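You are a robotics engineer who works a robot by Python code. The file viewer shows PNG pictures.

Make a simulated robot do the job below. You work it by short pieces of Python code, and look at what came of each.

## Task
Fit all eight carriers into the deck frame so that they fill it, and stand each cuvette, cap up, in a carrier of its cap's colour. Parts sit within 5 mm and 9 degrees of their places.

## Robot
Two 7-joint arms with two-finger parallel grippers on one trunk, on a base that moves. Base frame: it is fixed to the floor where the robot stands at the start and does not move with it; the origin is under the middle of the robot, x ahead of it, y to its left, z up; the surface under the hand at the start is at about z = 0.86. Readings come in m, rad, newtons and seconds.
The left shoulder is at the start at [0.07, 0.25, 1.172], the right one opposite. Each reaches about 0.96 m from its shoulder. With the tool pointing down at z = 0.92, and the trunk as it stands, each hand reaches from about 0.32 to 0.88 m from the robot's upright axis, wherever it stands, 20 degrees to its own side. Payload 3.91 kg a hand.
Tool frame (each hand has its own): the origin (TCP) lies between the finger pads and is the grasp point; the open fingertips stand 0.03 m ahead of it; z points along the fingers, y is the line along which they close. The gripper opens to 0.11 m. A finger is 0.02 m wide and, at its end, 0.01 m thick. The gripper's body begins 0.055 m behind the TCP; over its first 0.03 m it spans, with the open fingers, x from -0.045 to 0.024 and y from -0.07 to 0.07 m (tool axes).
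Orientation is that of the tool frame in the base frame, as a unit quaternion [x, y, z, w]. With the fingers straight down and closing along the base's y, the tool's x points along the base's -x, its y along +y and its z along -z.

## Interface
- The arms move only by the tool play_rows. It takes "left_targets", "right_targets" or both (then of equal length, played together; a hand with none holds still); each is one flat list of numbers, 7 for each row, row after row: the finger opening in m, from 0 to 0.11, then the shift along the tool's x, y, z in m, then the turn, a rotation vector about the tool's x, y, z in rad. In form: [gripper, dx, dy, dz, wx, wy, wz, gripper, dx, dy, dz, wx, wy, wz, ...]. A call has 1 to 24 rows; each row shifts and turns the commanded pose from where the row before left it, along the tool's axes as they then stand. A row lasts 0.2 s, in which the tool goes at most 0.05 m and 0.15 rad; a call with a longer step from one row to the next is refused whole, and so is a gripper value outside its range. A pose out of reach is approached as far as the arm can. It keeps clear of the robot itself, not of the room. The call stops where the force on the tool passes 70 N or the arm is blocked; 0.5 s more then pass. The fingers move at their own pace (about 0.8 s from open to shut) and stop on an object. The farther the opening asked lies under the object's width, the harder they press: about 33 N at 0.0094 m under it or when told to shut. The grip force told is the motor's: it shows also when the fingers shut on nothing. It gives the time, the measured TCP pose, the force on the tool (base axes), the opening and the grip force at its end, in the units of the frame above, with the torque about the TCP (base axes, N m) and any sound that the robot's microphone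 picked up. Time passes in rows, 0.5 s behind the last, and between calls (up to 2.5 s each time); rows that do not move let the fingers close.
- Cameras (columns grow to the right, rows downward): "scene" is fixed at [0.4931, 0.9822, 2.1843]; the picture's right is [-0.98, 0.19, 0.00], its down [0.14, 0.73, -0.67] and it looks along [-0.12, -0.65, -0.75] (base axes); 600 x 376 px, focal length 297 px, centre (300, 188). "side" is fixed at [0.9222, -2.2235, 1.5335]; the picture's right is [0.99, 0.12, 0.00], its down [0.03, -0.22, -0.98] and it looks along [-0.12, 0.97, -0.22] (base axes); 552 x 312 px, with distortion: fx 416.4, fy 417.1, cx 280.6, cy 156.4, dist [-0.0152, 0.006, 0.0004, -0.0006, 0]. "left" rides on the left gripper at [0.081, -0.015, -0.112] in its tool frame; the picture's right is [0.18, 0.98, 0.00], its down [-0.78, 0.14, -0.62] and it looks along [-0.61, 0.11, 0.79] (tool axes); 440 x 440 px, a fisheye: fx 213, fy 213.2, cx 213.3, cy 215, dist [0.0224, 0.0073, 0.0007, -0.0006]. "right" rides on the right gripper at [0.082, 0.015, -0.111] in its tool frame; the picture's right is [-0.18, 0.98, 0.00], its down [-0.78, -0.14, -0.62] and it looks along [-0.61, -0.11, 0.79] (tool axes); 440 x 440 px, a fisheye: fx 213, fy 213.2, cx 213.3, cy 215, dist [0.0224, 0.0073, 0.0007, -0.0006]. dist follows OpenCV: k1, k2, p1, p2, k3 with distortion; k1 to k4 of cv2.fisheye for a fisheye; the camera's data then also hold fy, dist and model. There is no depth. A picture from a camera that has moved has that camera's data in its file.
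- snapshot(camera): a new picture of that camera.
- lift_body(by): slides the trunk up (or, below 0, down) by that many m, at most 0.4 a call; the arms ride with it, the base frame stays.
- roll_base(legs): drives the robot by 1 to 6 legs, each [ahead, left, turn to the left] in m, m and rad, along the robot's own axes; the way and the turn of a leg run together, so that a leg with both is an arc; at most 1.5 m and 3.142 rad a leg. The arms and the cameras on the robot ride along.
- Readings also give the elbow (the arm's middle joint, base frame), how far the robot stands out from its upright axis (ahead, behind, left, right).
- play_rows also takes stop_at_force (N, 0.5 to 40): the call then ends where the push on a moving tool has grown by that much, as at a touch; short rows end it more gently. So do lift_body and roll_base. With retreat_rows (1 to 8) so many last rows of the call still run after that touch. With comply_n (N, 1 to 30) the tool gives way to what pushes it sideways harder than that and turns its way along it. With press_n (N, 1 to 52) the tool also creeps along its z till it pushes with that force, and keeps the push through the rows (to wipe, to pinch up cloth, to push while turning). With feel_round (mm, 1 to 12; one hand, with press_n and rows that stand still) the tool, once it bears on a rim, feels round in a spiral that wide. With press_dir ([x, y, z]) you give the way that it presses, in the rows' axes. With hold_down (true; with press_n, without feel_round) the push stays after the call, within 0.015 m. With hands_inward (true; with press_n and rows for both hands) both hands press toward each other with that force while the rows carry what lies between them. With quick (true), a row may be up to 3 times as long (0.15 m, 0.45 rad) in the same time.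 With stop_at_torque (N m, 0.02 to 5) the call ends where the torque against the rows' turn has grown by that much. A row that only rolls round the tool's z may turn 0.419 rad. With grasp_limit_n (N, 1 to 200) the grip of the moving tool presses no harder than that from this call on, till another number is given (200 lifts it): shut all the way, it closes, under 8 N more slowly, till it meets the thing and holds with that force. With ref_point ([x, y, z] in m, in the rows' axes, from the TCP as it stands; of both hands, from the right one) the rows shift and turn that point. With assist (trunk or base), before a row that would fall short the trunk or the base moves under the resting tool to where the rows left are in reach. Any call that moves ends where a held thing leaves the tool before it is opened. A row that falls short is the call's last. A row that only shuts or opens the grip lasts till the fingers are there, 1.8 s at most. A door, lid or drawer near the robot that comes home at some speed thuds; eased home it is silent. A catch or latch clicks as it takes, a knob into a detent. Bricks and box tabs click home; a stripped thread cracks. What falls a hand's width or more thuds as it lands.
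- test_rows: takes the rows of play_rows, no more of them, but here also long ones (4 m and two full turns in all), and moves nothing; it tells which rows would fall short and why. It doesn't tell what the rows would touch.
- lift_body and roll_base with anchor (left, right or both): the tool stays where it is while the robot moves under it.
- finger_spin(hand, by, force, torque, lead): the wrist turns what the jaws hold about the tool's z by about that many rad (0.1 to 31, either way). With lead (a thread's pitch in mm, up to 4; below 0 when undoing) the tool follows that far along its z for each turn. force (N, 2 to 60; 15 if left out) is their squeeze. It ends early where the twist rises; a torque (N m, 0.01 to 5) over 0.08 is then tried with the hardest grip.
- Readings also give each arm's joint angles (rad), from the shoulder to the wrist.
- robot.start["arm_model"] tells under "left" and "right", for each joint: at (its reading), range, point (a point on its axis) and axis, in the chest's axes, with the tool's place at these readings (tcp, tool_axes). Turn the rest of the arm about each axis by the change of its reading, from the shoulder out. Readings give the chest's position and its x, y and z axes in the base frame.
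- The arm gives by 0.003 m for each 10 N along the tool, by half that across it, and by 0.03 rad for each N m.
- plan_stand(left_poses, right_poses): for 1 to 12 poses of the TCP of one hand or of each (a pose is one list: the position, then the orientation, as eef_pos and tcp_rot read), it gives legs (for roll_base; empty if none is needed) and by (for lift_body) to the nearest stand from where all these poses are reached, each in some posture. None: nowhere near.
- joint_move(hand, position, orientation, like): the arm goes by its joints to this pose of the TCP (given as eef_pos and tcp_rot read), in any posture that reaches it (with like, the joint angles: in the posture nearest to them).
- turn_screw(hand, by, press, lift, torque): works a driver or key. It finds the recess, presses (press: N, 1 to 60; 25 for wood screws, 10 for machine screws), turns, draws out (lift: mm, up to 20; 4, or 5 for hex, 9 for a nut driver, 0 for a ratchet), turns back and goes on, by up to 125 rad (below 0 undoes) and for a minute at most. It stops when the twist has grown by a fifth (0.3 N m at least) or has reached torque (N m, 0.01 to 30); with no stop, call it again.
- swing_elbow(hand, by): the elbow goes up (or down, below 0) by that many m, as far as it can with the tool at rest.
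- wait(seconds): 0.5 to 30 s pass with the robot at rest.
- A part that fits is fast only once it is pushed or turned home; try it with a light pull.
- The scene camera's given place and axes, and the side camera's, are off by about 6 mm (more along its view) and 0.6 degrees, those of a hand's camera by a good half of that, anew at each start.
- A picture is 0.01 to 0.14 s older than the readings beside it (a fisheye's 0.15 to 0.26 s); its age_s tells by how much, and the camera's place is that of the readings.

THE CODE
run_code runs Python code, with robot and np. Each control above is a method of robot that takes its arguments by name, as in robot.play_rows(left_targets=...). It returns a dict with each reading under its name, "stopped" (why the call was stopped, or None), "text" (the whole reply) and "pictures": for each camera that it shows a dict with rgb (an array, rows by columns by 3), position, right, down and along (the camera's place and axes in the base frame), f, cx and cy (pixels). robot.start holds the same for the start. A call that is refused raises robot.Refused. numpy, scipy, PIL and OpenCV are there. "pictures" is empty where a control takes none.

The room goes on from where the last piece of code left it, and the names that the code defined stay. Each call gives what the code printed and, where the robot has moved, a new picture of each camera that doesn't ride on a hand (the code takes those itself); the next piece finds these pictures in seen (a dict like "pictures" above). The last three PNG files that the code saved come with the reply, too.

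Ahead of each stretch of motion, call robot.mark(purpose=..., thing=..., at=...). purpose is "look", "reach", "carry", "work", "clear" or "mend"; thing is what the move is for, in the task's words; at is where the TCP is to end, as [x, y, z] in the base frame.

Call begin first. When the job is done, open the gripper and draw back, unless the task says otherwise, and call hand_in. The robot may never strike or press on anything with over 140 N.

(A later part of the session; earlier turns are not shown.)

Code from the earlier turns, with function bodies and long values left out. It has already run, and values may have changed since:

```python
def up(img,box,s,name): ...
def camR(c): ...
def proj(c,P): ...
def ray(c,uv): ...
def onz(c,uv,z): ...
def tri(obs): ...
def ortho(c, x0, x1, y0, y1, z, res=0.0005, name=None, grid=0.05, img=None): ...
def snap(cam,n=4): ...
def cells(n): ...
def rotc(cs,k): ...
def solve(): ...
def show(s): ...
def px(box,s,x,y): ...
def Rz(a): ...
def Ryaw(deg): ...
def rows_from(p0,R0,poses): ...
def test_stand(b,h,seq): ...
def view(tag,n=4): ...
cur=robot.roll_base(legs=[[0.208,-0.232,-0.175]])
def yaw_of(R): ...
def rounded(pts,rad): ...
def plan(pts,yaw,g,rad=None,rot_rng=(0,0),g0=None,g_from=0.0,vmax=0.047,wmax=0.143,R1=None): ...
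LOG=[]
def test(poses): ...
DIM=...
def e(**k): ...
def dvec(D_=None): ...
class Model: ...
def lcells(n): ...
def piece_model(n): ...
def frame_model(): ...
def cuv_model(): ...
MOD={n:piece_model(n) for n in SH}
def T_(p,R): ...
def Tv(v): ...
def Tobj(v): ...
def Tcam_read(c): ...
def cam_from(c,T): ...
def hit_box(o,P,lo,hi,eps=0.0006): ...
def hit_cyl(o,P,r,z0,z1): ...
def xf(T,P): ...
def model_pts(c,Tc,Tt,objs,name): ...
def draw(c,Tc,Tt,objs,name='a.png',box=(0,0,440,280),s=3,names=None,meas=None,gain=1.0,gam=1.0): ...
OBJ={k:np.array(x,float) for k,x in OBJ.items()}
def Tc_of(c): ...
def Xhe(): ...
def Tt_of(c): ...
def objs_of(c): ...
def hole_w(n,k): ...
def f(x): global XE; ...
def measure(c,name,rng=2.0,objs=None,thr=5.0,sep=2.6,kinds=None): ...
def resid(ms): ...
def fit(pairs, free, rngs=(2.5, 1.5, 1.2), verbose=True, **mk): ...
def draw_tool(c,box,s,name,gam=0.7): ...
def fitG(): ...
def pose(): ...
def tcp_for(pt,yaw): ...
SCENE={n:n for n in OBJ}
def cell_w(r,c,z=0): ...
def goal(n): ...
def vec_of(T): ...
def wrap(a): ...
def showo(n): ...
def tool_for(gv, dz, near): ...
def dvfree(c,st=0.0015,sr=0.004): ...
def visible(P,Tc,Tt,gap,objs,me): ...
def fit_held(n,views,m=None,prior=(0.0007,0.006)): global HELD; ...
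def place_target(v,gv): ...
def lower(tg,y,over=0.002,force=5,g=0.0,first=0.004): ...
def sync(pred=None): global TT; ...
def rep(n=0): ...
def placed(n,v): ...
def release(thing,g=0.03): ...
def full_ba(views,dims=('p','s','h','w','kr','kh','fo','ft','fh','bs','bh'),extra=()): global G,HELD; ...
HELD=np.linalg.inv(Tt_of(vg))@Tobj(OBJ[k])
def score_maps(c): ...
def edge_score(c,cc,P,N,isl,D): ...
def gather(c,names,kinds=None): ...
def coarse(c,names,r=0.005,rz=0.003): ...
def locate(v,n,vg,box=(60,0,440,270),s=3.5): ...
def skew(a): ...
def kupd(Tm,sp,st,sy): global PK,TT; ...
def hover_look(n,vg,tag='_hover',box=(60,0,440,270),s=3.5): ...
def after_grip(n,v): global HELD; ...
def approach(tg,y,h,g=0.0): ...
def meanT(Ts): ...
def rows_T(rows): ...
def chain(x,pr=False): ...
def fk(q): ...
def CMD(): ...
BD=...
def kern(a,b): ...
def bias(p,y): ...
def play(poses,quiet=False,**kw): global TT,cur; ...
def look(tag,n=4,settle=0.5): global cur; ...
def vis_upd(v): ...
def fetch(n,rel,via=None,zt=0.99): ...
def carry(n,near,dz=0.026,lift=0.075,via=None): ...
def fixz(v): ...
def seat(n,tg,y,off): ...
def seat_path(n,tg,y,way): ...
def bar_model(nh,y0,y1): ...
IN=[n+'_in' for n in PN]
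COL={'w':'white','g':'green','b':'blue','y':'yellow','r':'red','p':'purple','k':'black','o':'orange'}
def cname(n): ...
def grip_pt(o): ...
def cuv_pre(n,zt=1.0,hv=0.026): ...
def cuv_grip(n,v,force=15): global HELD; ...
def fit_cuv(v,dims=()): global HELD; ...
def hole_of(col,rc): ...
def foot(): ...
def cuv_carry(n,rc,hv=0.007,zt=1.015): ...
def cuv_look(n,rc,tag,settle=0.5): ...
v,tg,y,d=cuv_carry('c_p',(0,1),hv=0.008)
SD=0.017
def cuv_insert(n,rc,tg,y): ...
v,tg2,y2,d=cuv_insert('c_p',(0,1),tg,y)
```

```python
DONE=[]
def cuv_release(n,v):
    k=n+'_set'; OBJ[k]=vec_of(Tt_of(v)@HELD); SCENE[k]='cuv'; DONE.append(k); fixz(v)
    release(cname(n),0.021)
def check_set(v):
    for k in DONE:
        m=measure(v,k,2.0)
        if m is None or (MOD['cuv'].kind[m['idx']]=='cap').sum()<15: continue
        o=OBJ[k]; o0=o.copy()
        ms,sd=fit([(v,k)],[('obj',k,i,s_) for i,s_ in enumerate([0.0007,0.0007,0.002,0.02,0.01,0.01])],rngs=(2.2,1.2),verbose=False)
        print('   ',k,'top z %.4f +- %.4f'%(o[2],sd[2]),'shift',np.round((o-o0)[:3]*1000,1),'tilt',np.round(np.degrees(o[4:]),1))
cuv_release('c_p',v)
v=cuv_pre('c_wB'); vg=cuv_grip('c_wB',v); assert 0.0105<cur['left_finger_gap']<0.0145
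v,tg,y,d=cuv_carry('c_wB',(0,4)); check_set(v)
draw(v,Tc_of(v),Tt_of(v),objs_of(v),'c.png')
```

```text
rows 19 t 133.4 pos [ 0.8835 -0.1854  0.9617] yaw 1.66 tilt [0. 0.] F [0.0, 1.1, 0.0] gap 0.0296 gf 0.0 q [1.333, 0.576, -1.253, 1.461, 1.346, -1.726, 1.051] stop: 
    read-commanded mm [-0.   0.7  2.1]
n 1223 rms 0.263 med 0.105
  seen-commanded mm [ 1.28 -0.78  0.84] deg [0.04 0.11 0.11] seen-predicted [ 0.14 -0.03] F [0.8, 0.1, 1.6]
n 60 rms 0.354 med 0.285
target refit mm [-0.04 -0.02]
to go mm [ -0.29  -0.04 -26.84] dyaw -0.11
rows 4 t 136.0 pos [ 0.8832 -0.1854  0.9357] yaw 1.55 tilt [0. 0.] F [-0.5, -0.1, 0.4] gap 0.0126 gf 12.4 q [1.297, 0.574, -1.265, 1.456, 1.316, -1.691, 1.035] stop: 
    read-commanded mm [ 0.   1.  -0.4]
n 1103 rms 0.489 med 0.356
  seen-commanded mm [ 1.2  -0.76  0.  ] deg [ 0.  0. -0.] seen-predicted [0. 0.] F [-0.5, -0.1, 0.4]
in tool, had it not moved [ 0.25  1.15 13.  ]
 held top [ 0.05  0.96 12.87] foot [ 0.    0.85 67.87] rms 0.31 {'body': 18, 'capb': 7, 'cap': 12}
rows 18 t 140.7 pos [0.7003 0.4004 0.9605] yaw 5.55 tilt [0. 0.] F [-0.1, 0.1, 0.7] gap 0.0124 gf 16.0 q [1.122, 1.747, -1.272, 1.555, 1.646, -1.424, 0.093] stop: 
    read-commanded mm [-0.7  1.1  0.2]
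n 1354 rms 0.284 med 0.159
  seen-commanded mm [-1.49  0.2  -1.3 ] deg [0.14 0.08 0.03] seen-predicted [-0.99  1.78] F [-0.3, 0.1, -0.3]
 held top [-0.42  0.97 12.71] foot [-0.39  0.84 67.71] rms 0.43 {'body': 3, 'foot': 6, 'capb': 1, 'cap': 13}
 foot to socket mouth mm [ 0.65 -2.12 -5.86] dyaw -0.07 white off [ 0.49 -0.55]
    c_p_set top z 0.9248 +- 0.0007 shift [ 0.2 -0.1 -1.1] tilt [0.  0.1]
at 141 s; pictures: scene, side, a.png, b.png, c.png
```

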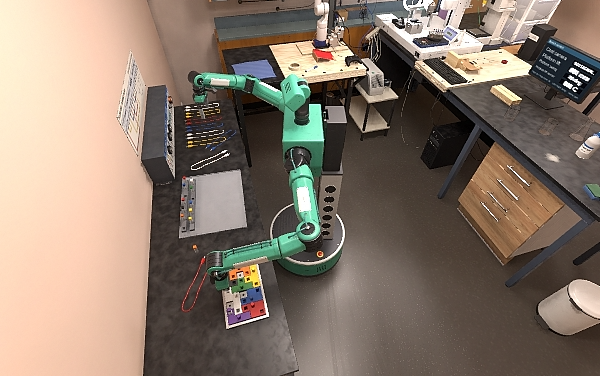

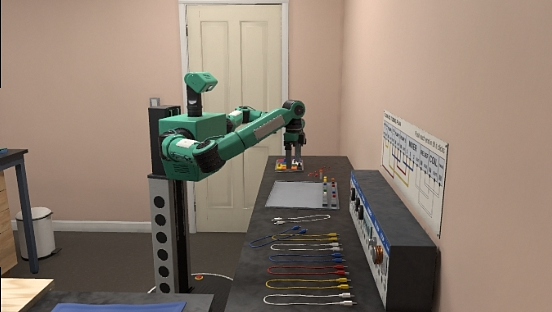

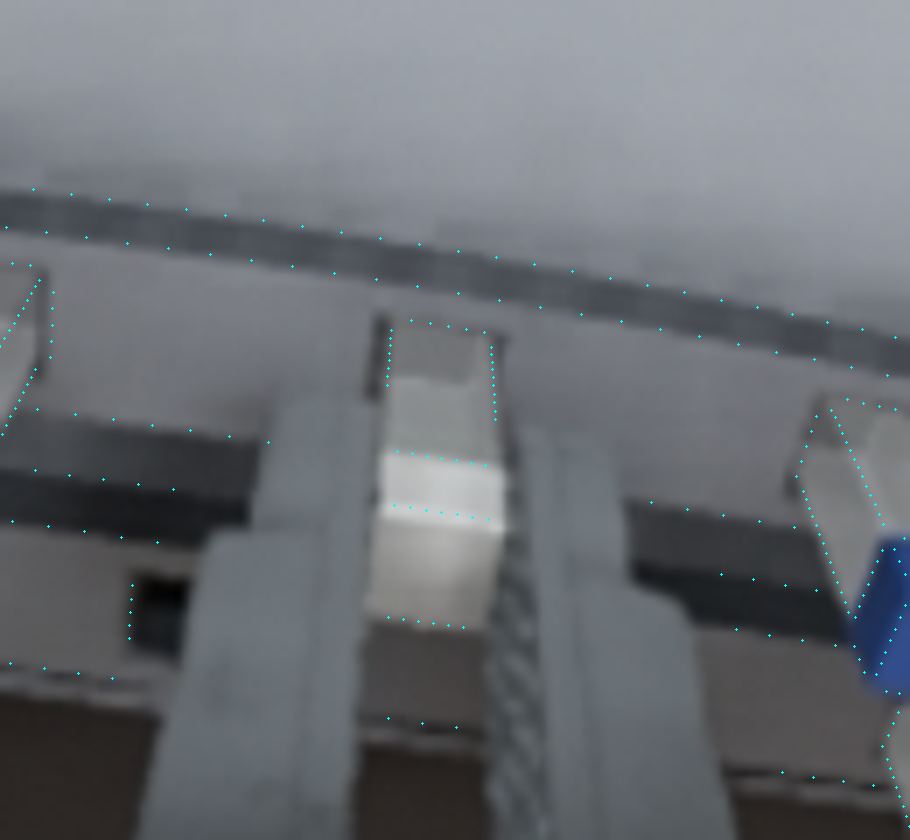

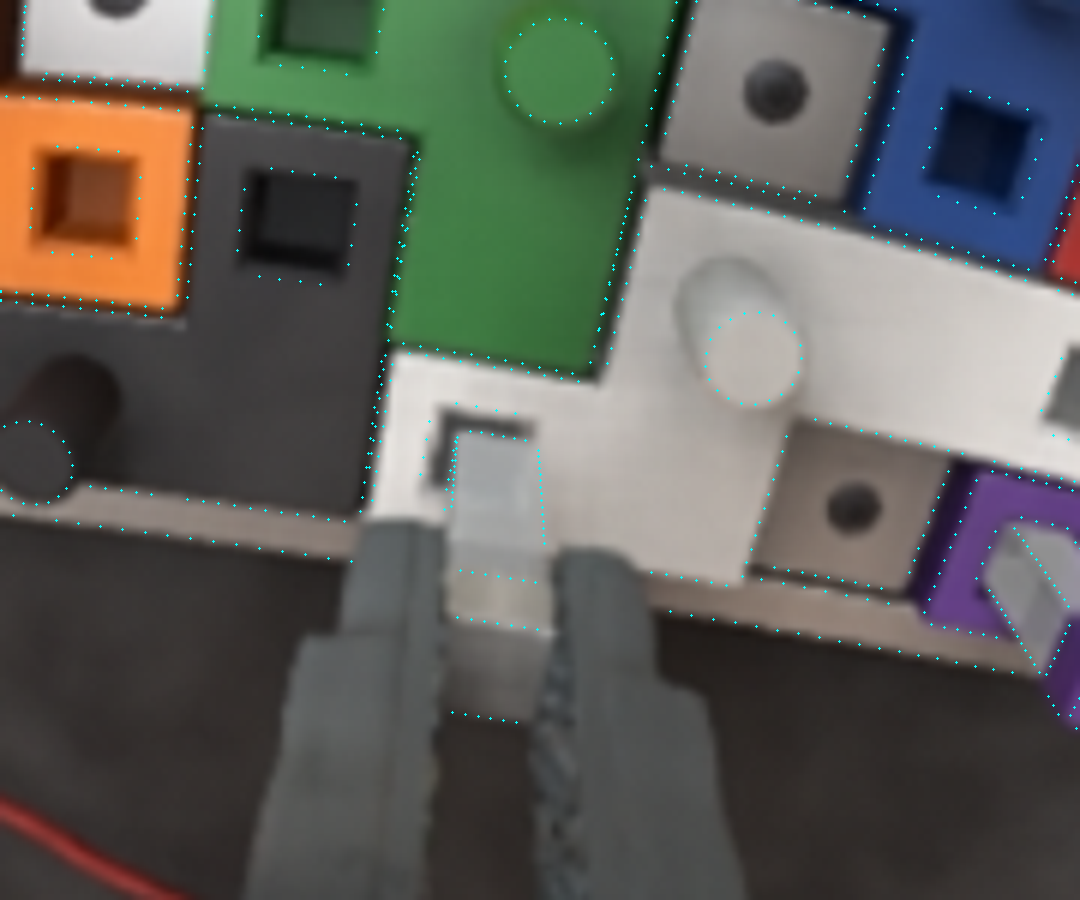

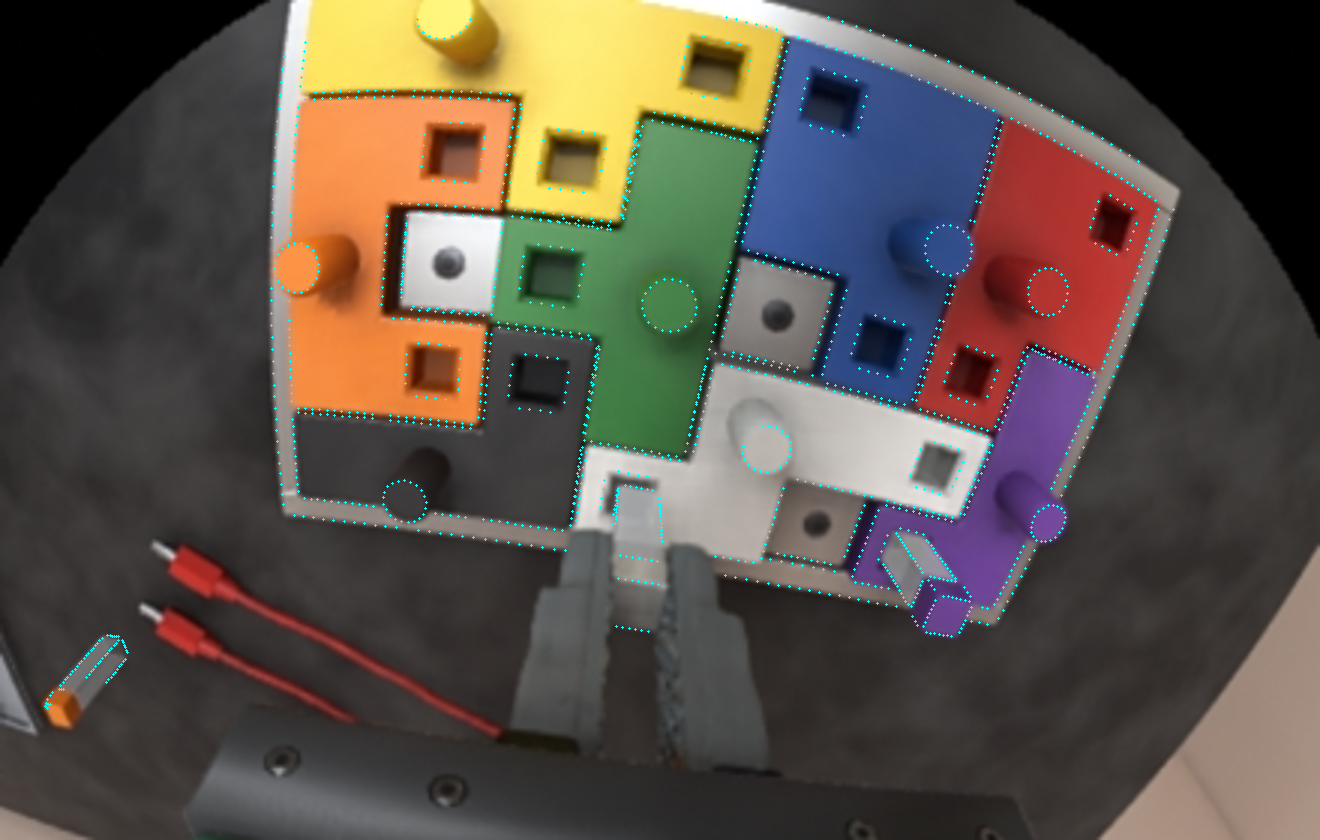

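```python
import scipy.optimize as so
def least_squares(f,x0,**k):
    s=so.least_squares(lambda z:f(z-1.0),np.asarray(x0)+1.0,**k); s.x=s.x-1.0; return s
SD=0.016
def finish(n,rc,tg,y,d):
    assert np.linalg.norm(d[:2])<0.004 and -0.011<d[2]<-0.002
    v,tg2,y2,d=cuv_insert(n,rc,tg,y)
    assert d[2]>0.0135 and np.linalg.norm(d[:2])<0.002, 'not seated'
    cuv_release(n,v); return v
def do_cuv(n,rc):
    print('=====',n,rc)
    v=cuv_pre(n); vg=cuv_grip(n,v); assert 0.0105<cur['left_finger_gap']<0.0145
    v,tg,y,d=cuv_carry(n,rc); check_set(v)
    return finish(n,rc,tg,y,d)
v=finish('c_wB',(0,4),tg,y,d)
v=do_cuv('c_wA',(1,1))
```

```text
rows 6 t 142.9 pos [0.701  0.3982 0.9361] yaw 5.48 tilt [0. 0.] F [0.2, -0.8, 0.0] gap 0.0124 gf 16.2 q [1.098, 1.735, -1.304, 1.553, 1.646, -1.368, 0.101] stop: 
    read-commanded mm [0.6 1.  3. ]
  above goal mm -1.20
n 1311 rms 0.274 med 0.162
  seen-commanded mm [-0.67 -0.45  1.98] deg [0.14 0.04 0.13] seen-predicted [0.27 0.32] F [0.2, -0.8, 0.0]
 held top [-0.41  0.93 12.71] foot [-0.3   0.8  67.71] rms 0.46 {'body': 10, 'capb': 7, 'cap': 13}
 foot to socket mouth mm [-0.81  0.41 15.22] dyaw -0.18 white off [ 0.49 -0.79]
===== c_wA (1, 1)
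rows 19 t 149.3 pos [ 0.8869 -0.2969  0.9617] yaw 1.66 tilt [0. 0.] F [-0.2, 0.7, 0.5] gap 0.0294 gf 0.1 q [1.372, 0.332, -1.292, 1.279, 1.316, -1.714, 1.119] stop: 
    read-commanded mm [-0.8  1.6  0.9]
n 1013 rms 0.258 med 0.104
  seen-commanded mm [1.16 0.72 1.03] deg [ 0.17 -0.03  0.08] seen-predicted [0.3  1.82] F [-0.1, -0.6, -0.4]
n 66 rms 0.283 med 0.187
target refit mm [-0.03 -0.03]
to go mm [ -0.42  -2.01 -27.03] dyaw -0.08
rows 4 t 151.8 pos [ 0.8865 -0.2989  0.9357] yaw 1.58 tilt [0. 0.] F [0.7, -0.2, -0.5] gap 0.0128 gf 12.4 q [1.337, 0.325, -1.3, 1.264, 1.295, -1.682, 1.103] stop: 
    read-commanded mm [0.3 2.3 1.2]
n 980 rms 0.264 med 0.103
  seen-commanded mm [1.48 1.08 0.76] deg [ 0.1   0.04 -0.18] seen-predicted [0.48 1.3 ] F [0.7, -0.2, -0.5]
in tool, had it not moved [ 0.61  0.83 13.76]
 held top [ 0.66  0.88 13.74] foot [ 0.67  0.75 68.74] rms 0.42 {'body': 21, 'capb': 7, 'cap': 13}
rows 22 t 156.7 pos [0.6605 0.4919 0.9613] yaw 5.47 tilt [0. 0.] F [0.4, 0.2, 0.1] gap 0.0127 gf 15.8 q [1.159, 1.796, -1.351, 1.349, 1.702, -1.41, -0.173] stop: 
    read-commanded mm [-0.   3.8  1.1]
n 1259 rms 0.350 med 0.186
  seen-commanded mm [-0.93  1.46 -0.86] deg [-0.15  0.04 -0.1 ] seen-predicted [0.23 2.21] F [0.2, 0.9, -0.4]
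 held top [ 0.35  1.13 13.66] foot [ 0.25  1.02 68.66] rms 0.30 {'body': 16, 'foot': 6, 'capb': 5, 'cap': 13}
 foot to socket mouth mm [-0.58 -2.39 -6.21] dyaw 0.08 white off [ 0.47 -0.86]
    c_wB_set top z 0.9242 +- 0.0007 shift [-0.6 -0.1 -1.2] tilt [-0.  0.]
rows 6 t 159.5 pos [0.6599 0.4895 0.937 ] yaw 5.55 tilt [0. 0.] F [0.6, 0.8, 1.4] gap 0.0127 gf 15.6 q [1.138, 1.792, -1.395, 1.363, 1.716, -1.346, -0.162] stop: 
    read-commanded mm [-0.1  1.6  2.6]
  above goal mm -1.20
n 1148 rms 0.344 med 0.175
  seen-commanded mm [-0.82  0.95  1.13] deg [-0.03 -0.03 -0.22] seen-predicted [0.25 1.01] F [0.6, 0.8, 1.4]
 held top [ 0.21  1.14 13.63] foot [ 0.18  1.07 68.63] rms 0.37 {'body': 17, 'capb': 1, 'cap': 12}
 foot to socket mouth mm [-0.58  0.45 16.04] dyaw 0.20 white off [ 0.26 -0.72]
at 160 s; pictures: scene, side, a.png, b.png, c.png
```

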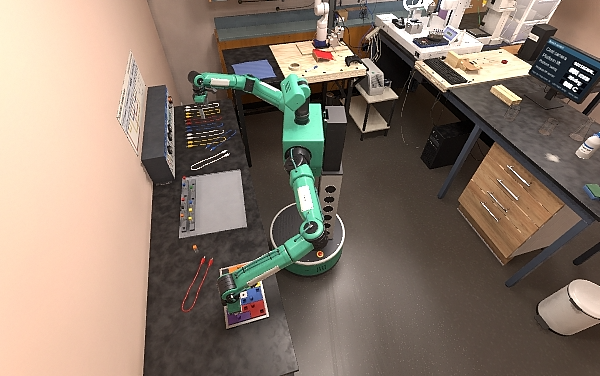

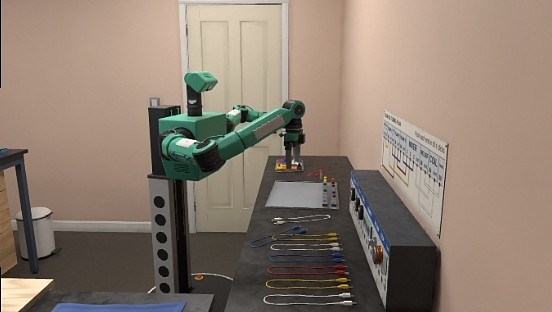

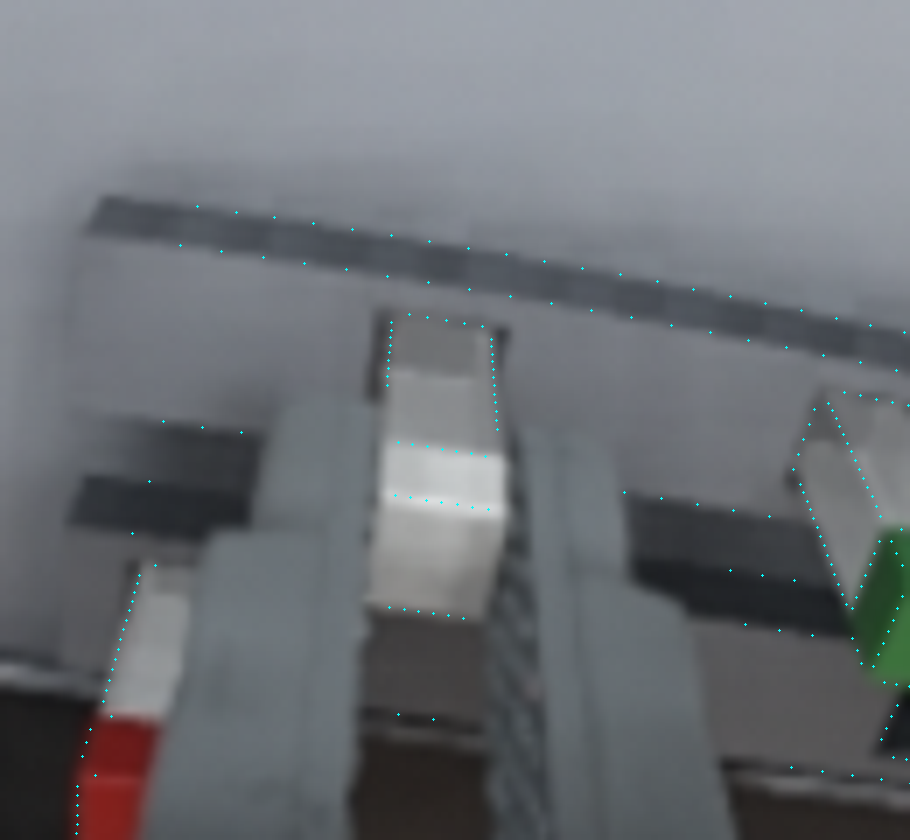

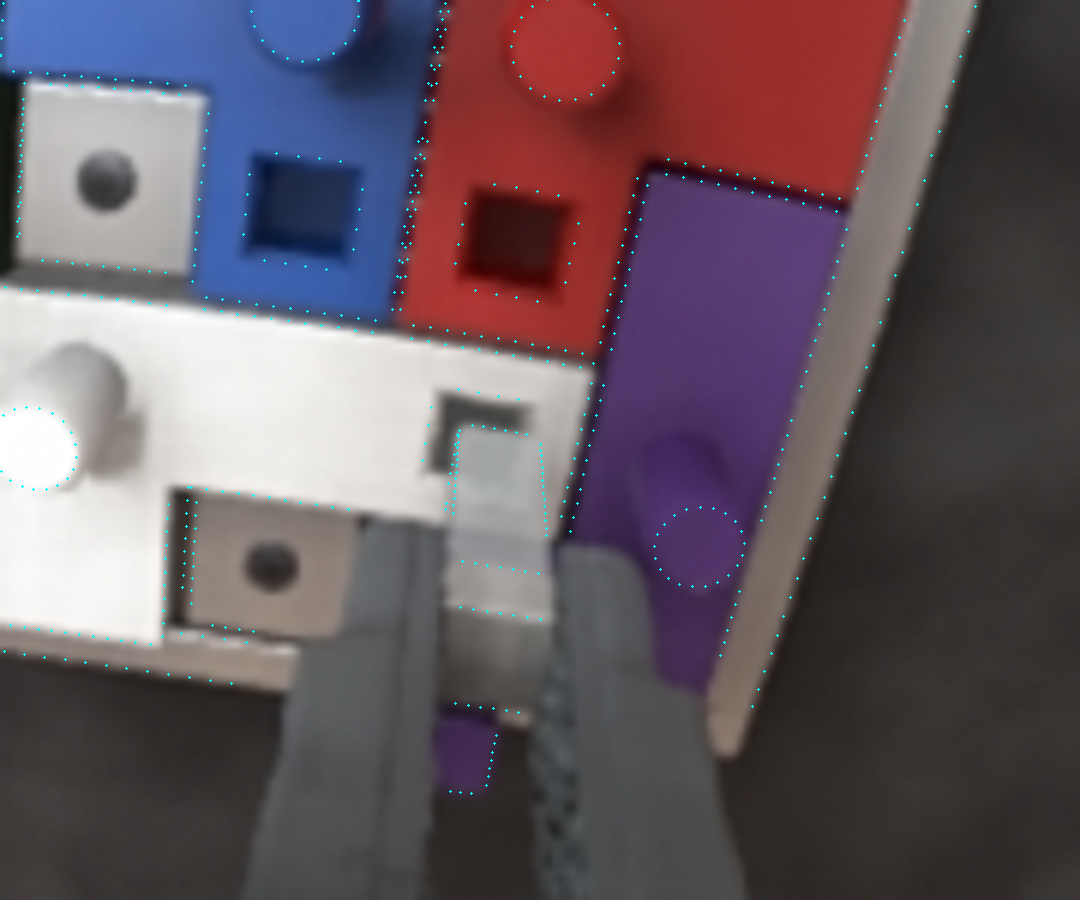

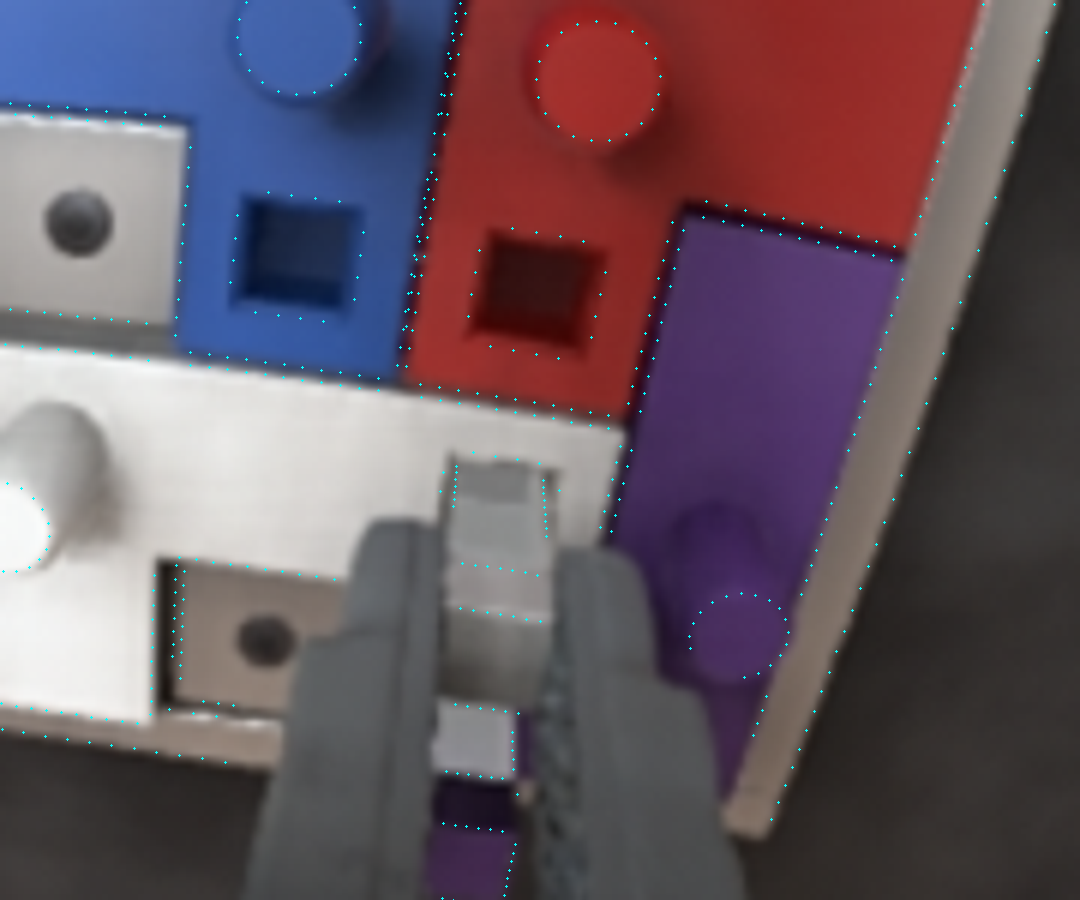

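```python
def bias(p,y):
    n=len(BD); I=np.arange(n)
    K=np.array([[kern(a,b) for b in BD] for a in BD])+0.4*np.eye(n)+np.exp(-np.abs(I[:,None]-I)/12); k=np.array([kern((p,y),b) for b in BD])+np.exp(-(n-I)/12)
    r=k@np.linalg.solve(K,np.array([b[2] for b in BD]))/1000; r[2]=0; return r
v=do_cuv('c_k',(1,5))
n='c_oA'
v=cuv_pre(n); vg=cuv_grip(n,v); assert 0.0105<cur['left_finger_gap']<0.0145
v,tg,y,d=cuv_carry(n,(1,6)); check_set(v)
draw(v,Tc_of(v),Tt_of(v),objs_of(v),'c.png',names=DONE)
print([ (l['left_finger_gap']) for l in LOG if l['tgt'][0]==0.021])
```

```text
===== c_k (1, 5)
rows 17 t 164.5 pos [ 0.9232 -0.1016  0.9617] yaw 1.66 tilt [0. 0.] F [-0.5, -0.7, 0.1] gap 0.0296 gf 0.1 q [1.339, 0.67, -1.222, 1.363, 1.344, -1.728, 0.855] stop: 
    read-commanded mm [ 0.8 -2.   2.6]
n 1010 rms 0.299 med 0.107
  seen-commanded mm [ 1.67 -2.57  2.26] deg [ 0.13  0.2  -0.05] seen-predicted [ 0.42 -3.34] F [0.6, 0.5, 0.3]
n 47 rms 0.238 med 0.198
target refit mm [-0.04  0.  ]
to go mm [ -0.57   3.34 -28.26] dyaw 0.05
rows 4 t 167.1 pos [ 0.9226 -0.0983  0.9357] yaw 1.71 tilt [0. 0.] F [-0.2, 0.1, 2.4] gap 0.0129 gf 15.1 q [1.297, 0.681, -1.225, 1.363, 1.319, -1.684, 0.843] stop: 
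    read-commanded mm [0.7 0.7 1.1]
n 895 rms 0.286 med 0.107
  seen-commanded mm [ 1.79 -0.75  1.01] deg [ 0.06  0.01 -0.14] seen-predicted [0.25 1.04] F [-0.2, 0.1, 2.4]
in tool, had it not moved [ 0.53 -0.63 14.01]
 held top [ 0.38  0.87 13.99] foot [ 0.28  0.71 68.99] rms 0.46 {'body': 13, 'capb': 7, 'cap': 13}
rows 16 t 171.4 pos [0.6716 0.3638 0.9616] yaw 5.59 tilt [0. 0.] F [-0.4, -0.4, 0.5] gap 0.0129 gf 14.6 q [1.161, 1.822, -1.314, 1.724, 1.648, -1.407, 0.185] stop: 
    read-commanded mm [-0.6  2.6 -0.5]
n 1286 rms 0.342 med 0.198
  seen-commanded mm [-1.03  0.44 -1.  ] deg [-0.13 -0.1  -0.25] seen-predicted [-0.51  0.31] F [0.1, 0.3, -1.1]
 held top [ 0.36  1.31 13.99] foot [ 0.25  1.31 68.99] rms 0.18 {'body': 17, 'foot': 6, 'capb': 7, 'cap': 8}
 foot to socket mouth mm [ 0.52 -0.72 -6.  ] dyaw 0.22 black off [ 0.23 -0.48]
    c_p_set top z 0.9249 +- 0.0005 shift [0. 0. 0.] tilt [0.2 0.1]
    c_wA_set top z 0.9237 +- 0.0006 shift [-0.6 -0.3 -0.8] tilt [ 0.1 -0.1]
rows 6 t 173.5 pos [0.6721 0.363  0.9374] yaw 5.81 tilt [0. 0.] F [0.3, 1.7, 1.3] gap 0.0129 gf 14.5 q [1.136, 1.808, -1.349, 1.723, 1.637, -1.351, 0.202] stop: 
    read-commanded mm [-0.6  1.5  1.7]
  above goal mm -1.20
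n 1319 rms 0.314 med 0.170
  seen-commanded mm [-0.43 -0.35  2.79] deg [-0.17 -0.04  0.04] seen-predicted [ 0.42 -0.62] F [0.3, 1.7, 1.3]
 held top [ 0.35  1.37 13.99] foot [ 0.21  1.35 68.99] rms 0.32 {'body': 13, 'capb': 7, 'cap': 12}
 foot to socket mouth mm [-0.61  0.79 14.42] dyaw -0.28 black off [ 0.2  -0.48]
rows 14 t 178.0 pos [ 0.9213 -0.0428  0.9617] yaw 1.66 tilt [0. 0.] F [0.2, 0.4, 0.5] gap 0.0298 gf 0.1 q [1.318, 0.787, -1.208, 1.401, 1.36, -1.712, 0.777] stop: 
    read-commanded mm [-1.8  0.9  1.3]
n 844 rms 0.298 med 0.104
  seen-commanded mm [-0.12  0.03  0.89] deg [-0.01  0.23 -0.18] seen-predicted [-1.57  1.86] F [0.0, -0.6, -0.3]
n 79 rms 0.266 med 0.185
target refit mm [-0.02 -0.  ]
to go mm [  1.55  -1.84 -26.89] dyaw 0.18
rows 4 t 181.2 pos [ 0.9229 -0.0447  0.9357] yaw 1.84 tilt [0. 0.] F [0.0, -0.3, 0.7] gap 0.0127 gf 15.7 q [1.281, 0.777, -1.213, 1.381, 1.337, -1.674, 0.764] stop: 
    read-commanded mm [-0.3  0.9  0.2]
n 663 rms 0.293 med 0.107
  seen-commanded mm [ 1.1  -0.16  0.07] deg [ 0.01  0.28 -0.37] seen-predicted [0.65 0.5 ] F [0.0, -0.3, 0.7]
in tool, had it not moved [ 1.52  1.36 13.07]
 held top [ 1.43  0.81 13.03] foot [ 1.35  0.7  68.03] rms 0.30 {'body': 20, 'capb': 7, 'cap': 13}
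rows 14 t 184.9 pos [0.6761 0.3315 0.9606] yaw 5.69 tilt [0. 0.] F [-0.8, 0.0, 0.4] gap 0.0127 gf 15.4 q [1.145, 1.801, -1.293, 1.798, 1.627, -1.414, 0.283] stop: 
    read-commanded mm [-1.4  0.7 -0.9]
n 1296 rms 0.307 med 0.162
  seen-commanded mm [-1.39 -0.32 -2.71] deg [ 0.21  0.12 -0.18] seen-predicted [-0.49 -0.63] F [0.7, 0.4, -0.2]
 held top [ 1.21  1.19 12.92] foot [ 1.11  1.16 67.92] rms 0.38 {'body': 17, 'foot': 6, 'capb': 7, 'cap': 13}
 foot to socket mouth mm [ 0.4  -0.07 -4.41] dyaw 0.16 orange off [ 0.1  -0.82]
    c_p_set top z 0.9247 +- 0.0005 shift [-0.1  0.  -0.2] tilt [ 0.3 -0.2]
    c_wB_set top z 0.9243 +- 0.0007 shift [-0.3  0.   0.1] tilt [-0.  -0.1]
    c_wA_set top z 0.9236 +- 0.0006 shift [-0.2 -0.2 -0.1] tilt [ 0.1 -0.1]
    c_k_set top z 0.9248 +- 0.0009 shift [-0.4 -0.5 -1.4] tilt [-0.1  0. ]
[0.0206, 0.0204, 0.0206, 0.0208]
at 185 s; pictures: scene, side, a.png, b.png, c.png
```

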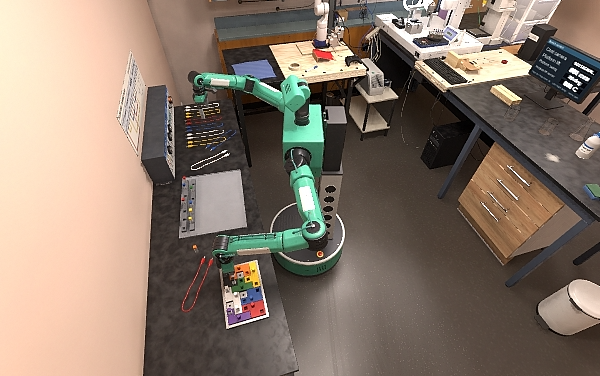

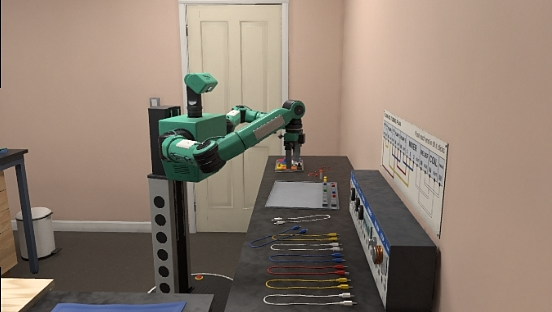

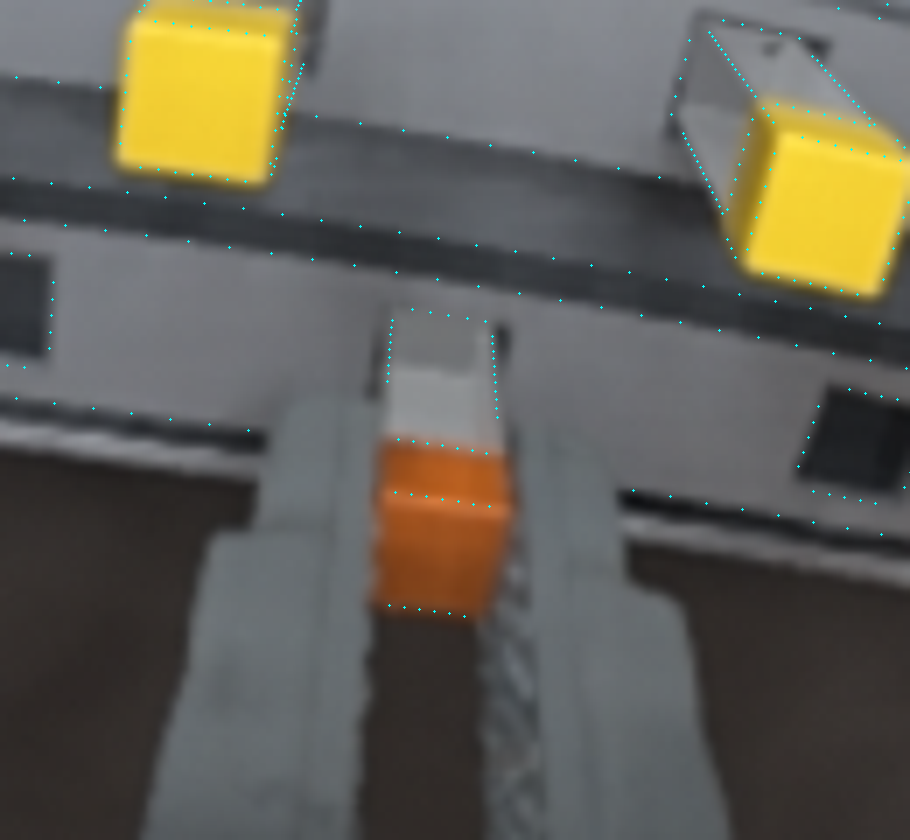

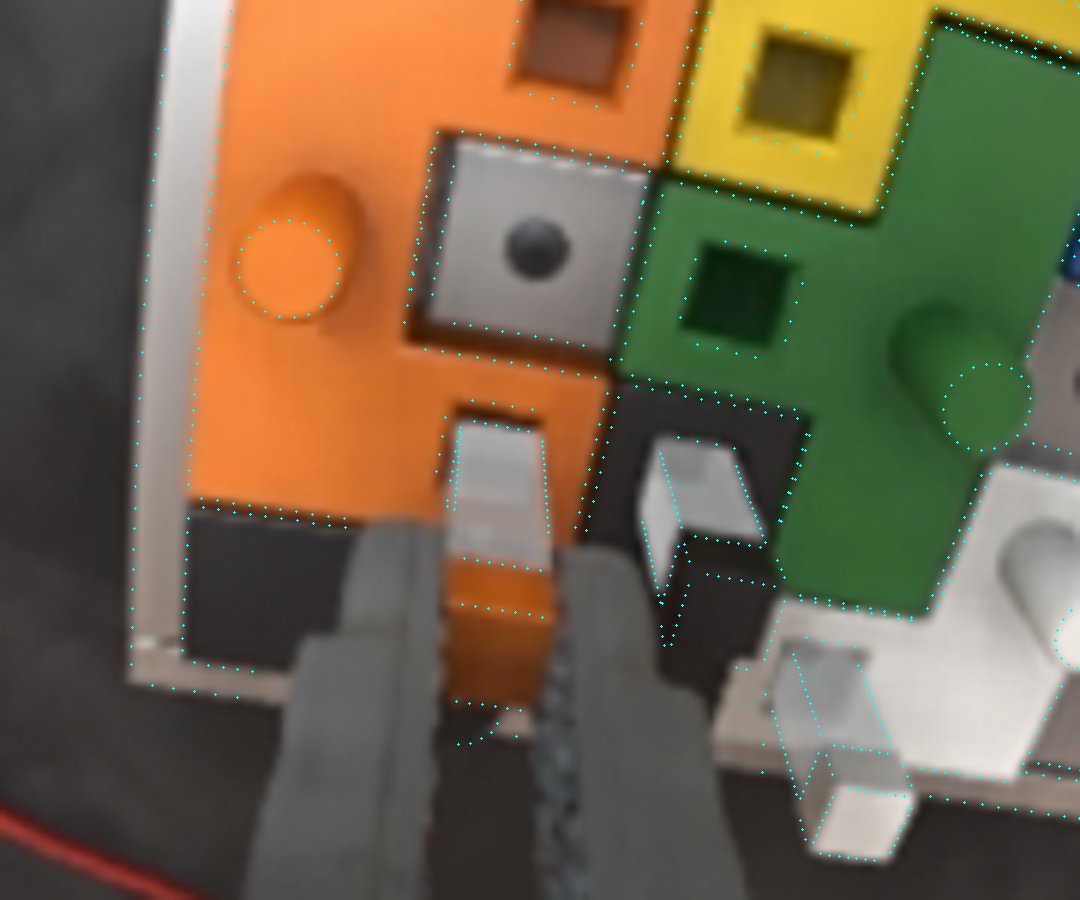

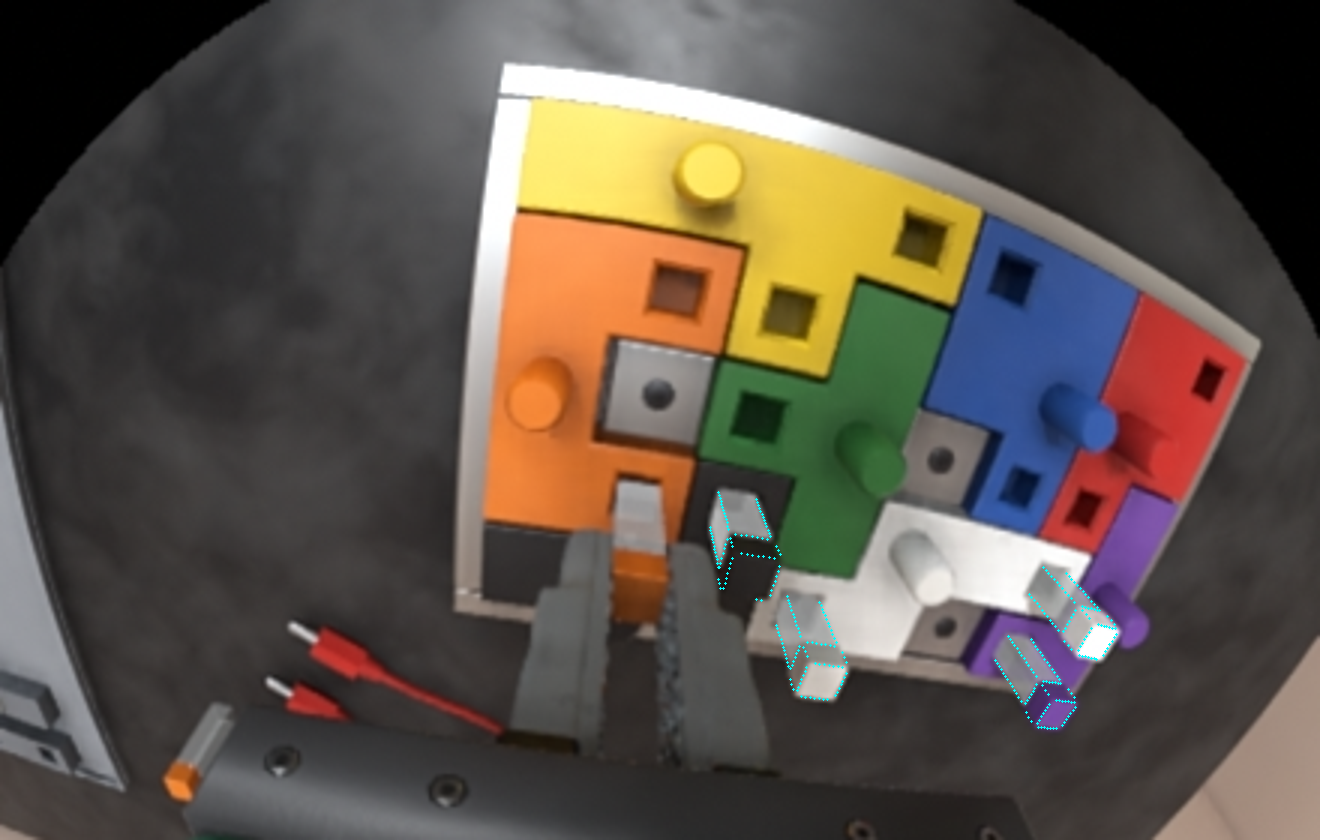

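```python
v=finish('c_oA',(1,6),tg,y,d)
def do_cuv(n,rc):
    print('=====',n,rc)
    v=cuv_pre(n); vg=cuv_grip(n,v); assert 0.0105<cur['left_finger_gap']<0.0145
    v,tg,y,d=cuv_carry(n,rc,hv=0.008); check_set(v)
    draw(v,Tc_of(v),Tt_of(v),objs_of(v),'a.png',names=DONE)
    return finish(n,rc,tg,y,d)
v=do_cuv('c_rB',(2,1))
v=do_cuv('c_bA',(2,2))
```

```text
rows 5 t 186.9 pos [0.6765 0.3314 0.9363] yaw 5.85 tilt [0. 0.] F [-0.4, 0.0, -0.9] gap 0.0126 gf 15.3 q [1.122, 1.791, -1.325, 1.789, 1.616, -1.361, 0.284] stop: 
    read-commanded mm [0.2 1.2 2.9]
  above goal mm -1.20
n 1235 rms 0.312 med 0.147
  seen-commanded mm [-0.61 -0.03  2.9 ] deg [ 0.22  0.08 -0.33] seen-predicted [0.55 0.07] F [-0.4, 0.0, -0.9]
 held top [ 1.2   1.1  12.87] foot [ 1.18  1.02 67.87] rms 0.60 {'body': 17, 'capb': 7, 'cap': 13}
 foot to socket mouth mm [-0.82 -0.19 14.25] dyaw 0.13 orange off [ 0.06 -0.85]
===== c_rB (2, 1)
rows 15 t 192.4 pos [ 0.9244 -0.1563  0.9617] yaw 1.66 tilt [0. 0.] F [-0.7, -0.1, -0.8] gap 0.0299 gf 0.0 q [1.354, 0.572, -1.237, 1.326, 1.333, -1.73, 0.911] stop: 
    read-commanded mm [-2.1  1.3  3.5]
n 951 rms 0.296 med 0.106
  seen-commanded mm [ 0.12 -0.26  3.08] deg [ 0.27  0.2  -0.31] seen-predicted [-1.38  0.24] F [-0.5, 0.0, -0.5]
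n 60 rms 0.277 med 0.186
target refit mm [-0.01 -0.01]
to go mm [  1.4   -0.42 -29.09] dyaw 0.31
rows 4 t 195.3 pos [ 0.9258 -0.1567  0.9357] yaw 1.97 tilt [0. 0.] F [0.1, 0.0, 0.2] gap 0.0126 gf 15.8 q [1.316, 0.567, -1.244, 1.311, 1.306, -1.693, 0.909] stop: 
    read-commanded mm [-0.8  2.1  1.1]
n 897 rms 0.308 med 0.107
  seen-commanded mm [-0.13  0.09 -0.2 ] deg [ 0.31  0.17 -0.16] seen-predicted [-0.85  0.49] F [0.1, 0.0, 0.2]
in tool, had it not moved [ 0.08  0.82 12.8 ]
 held top [ 0.08  0.99 12.77] foot [2.000e-02 8.800e-01 6.777e+01] rms 0.24 {'body': 18, 'capb': 7, 'cap': 13}
rows 20 t 200.5 pos [0.6275 0.4866 0.9614] yaw 5.55 tilt [0. 0.] F [-0.8, -0.6, 0.5] gap 0.0125 gf 16.0 q [1.157, 1.89, -1.381, 1.461, 1.717, -1.377, -0.152] stop: 
    read-commanded mm [ 0.   2.6 -1.3]
n 1276 rms 0.313 med 0.165
  seen-commanded mm [-1.18  0.07 -2.54] deg [ 0.2  -0.12  0.02] seen-predicted [ 0.38 -0.79] F [-0.5, 0.0, -0.5]
 held top [ 0.05  1.24 12.78] foot [-6.000e-02  1.280e+00  6.778e+01] rms 0.20 {'body': 15, 'foot': 6, 'capb': 7, 'cap': 10}
 foot to socket mouth mm [-0.49  0.34 -5.46] dyaw -0.04 red off [-0.18 -0.87]
    c_wB_set top z 0.9246 +- 0.0006 shift [-0.4 -0.2  0.3] tilt [ 0.1 -0.3]
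    c_k_set top z 0.9249 +- 0.0006 shift [-0.3  0.1  0.1] tilt [ 0.  -0.1]
    c_oA_set top z 0.9248 +- 0.0005 shift [-0.3  0.2 -1.5] tilt [-0.1  0.1]
rows 6 t 202.6 pos [0.627  0.487  0.9362] yaw 5.52 tilt [0. 0.] F [0.9, 0.9, -0.2] gap 0.0125 gf 15.6 q [1.145, 1.881, -1.426, 1.457, 1.728, -1.319, -0.155] stop: 
    read-commanded mm [-0.8  1.2  2.3]
  above goal mm -1.20
n 1142 rms 0.340 med 0.187
  seen-commanded mm [-1.46  0.02  2.66] deg [ 0.16 -0.14  0.03] seen-predicted [-0.16 -0.35] F [0.9, 0.9, -0.2]
 held top [ 0.09  1.22 12.81] foot [-6.000e-02  1.220e+00  6.781e+01] rms 0.34 {'body': 11, 'capb': 7, 'cap': 12}
 foot to socket mouth mm [ 0.26  0.04 14.57] dyaw -0.04 red off [-0.16 -0.97]
===== c_bA (2, 2)
rows 18 t 207.9 pos [ 0.8827 -0.1287  0.9617] yaw 1.66 tilt [0. 0.] F [-0.6, 0.6, -1.1] gap 0.0297 gf 0.1 q [1.33, 0.696, -1.244, 1.525, 1.372, -1.726, 0.99] stop: 
    read-commanded mm [-2.6 -0.2  2. ]
n 970 rms 0.266 med 0.109
  seen-commanded mm [-1.14 -1.13  1.55] deg [ 0.04  0.08 -0.34] seen-predicted [-1.57 -0.13] F [0.4, -0.3, 0.6]
n 61 rms 0.282 med 0.202
target refit mm [-0.02 -0.07]
to go mm [  1.51  -0.19 -27.55] dyaw 0.34
rows 4 t 211.2 pos [ 0.8842 -0.1289  0.9357] yaw 2.00 tilt [0. 0.] F [0.0, 0.3, 0.1] gap 0.0124 gf 15.8 q [1.29, 0.693, -1.253, 1.508, 1.342, -1.686, 0.983] stop: 
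    read-commanded mm [-1.   1.3 -1. ]
n 878 rms 0.303 med 0.127
  seen-commanded mm [-0.06 -0.1  -0.34] deg [ 0.05  0.03 -0.15] seen-predicted [0.28 0.98] F [0.0, 0.3, 0.1]
in tool, had it not moved [ 1.42  0.16 12.66]
 held top [ 1.71  0.87 12.73] foot [ 1.66  0.72 67.73] rms 0.33 {'body': 20, 'capb': 7, 'cap': 13}
rows 18 t 215.3 pos [0.6324 0.4559 0.9613] yaw 5.51 tilt [0. 0.] F [-0.1, 0.2, -0.1] gap 0.0124 gf 15.6 q [1.18, 1.895, -1.382, 1.543, 1.698, -1.386, -0.075] stop: 
    read-commanded mm [0.  3.4 0.3]
n 1265 rms 0.293 med 0.165
  seen-commanded mm [-1.55  1.71 -1.55] deg [ 0.12 -0.02 -0.04] seen-predicted [-0.05  1.41] F [0.6, -0.1, 0.0]
 held top [ 1.72  1.31 12.75] foot [ 1.52  1.29 67.75] rms 0.20 {'body': 17, 'foot': 6, 'capb': 7, 'cap': 12}
 foot to socket mouth mm [ 0.08 -2.04 -6.43] dyaw 0.08 blue off [ 0.1  -0.71]
    c_wB_set top z 0.9250 +- 0.0006 shift [-0.1 -0.1  0.4] tilt [ 0.3 -0.5]
    c_k_set top z 0.9250 +- 0.0007 shift [-0.1 -0.   0.1] tilt [ 0.1 -0.2]
    c_oA_set top z 0.9250 +- 0.0006 shift [-0.1  0.   0.2] tilt [-0.1 -0.1]
    c_rB_set top z 0.9253 +- 0.0009 shift [-0.4 -0.3 -0.7] tilt [ 0.2 -0.2]
rows 6 t 218.1 pos [0.6325 0.4538 0.9361] yaw 5.59 tilt [0. 0.] F [-0.6, 2.0, 1.3] gap 0.0124 gf 15.9 q [1.162, 1.885, -1.426, 1.552, 1.698, -1.323, -0.061] stop: 
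    read-commanded mm [-0.1  2.5  2.2]
  above goal mm -1.20
n 1249 rms 0.290 med 0.115
  seen-commanded mm [-1.42  0.84  0.6 ] deg [ 0.2  -0.09 -0.11] seen-predicted [ 0.04 -0.09] F [-0.6, 2.0, 1.3]
 held top [ 1.77  1.4  12.76] foot [ 1.53  1.39 67.76] rms 0.39 {'body': 13, 'capb': 7, 'cap': 13}
 foot to socket mouth mm [-0.24  0.43 16.62] dyaw 0.04 blue off [ 0.07 -0.93]
at 219 s; pictures: scene, side, b.png, a.png, c.png
```

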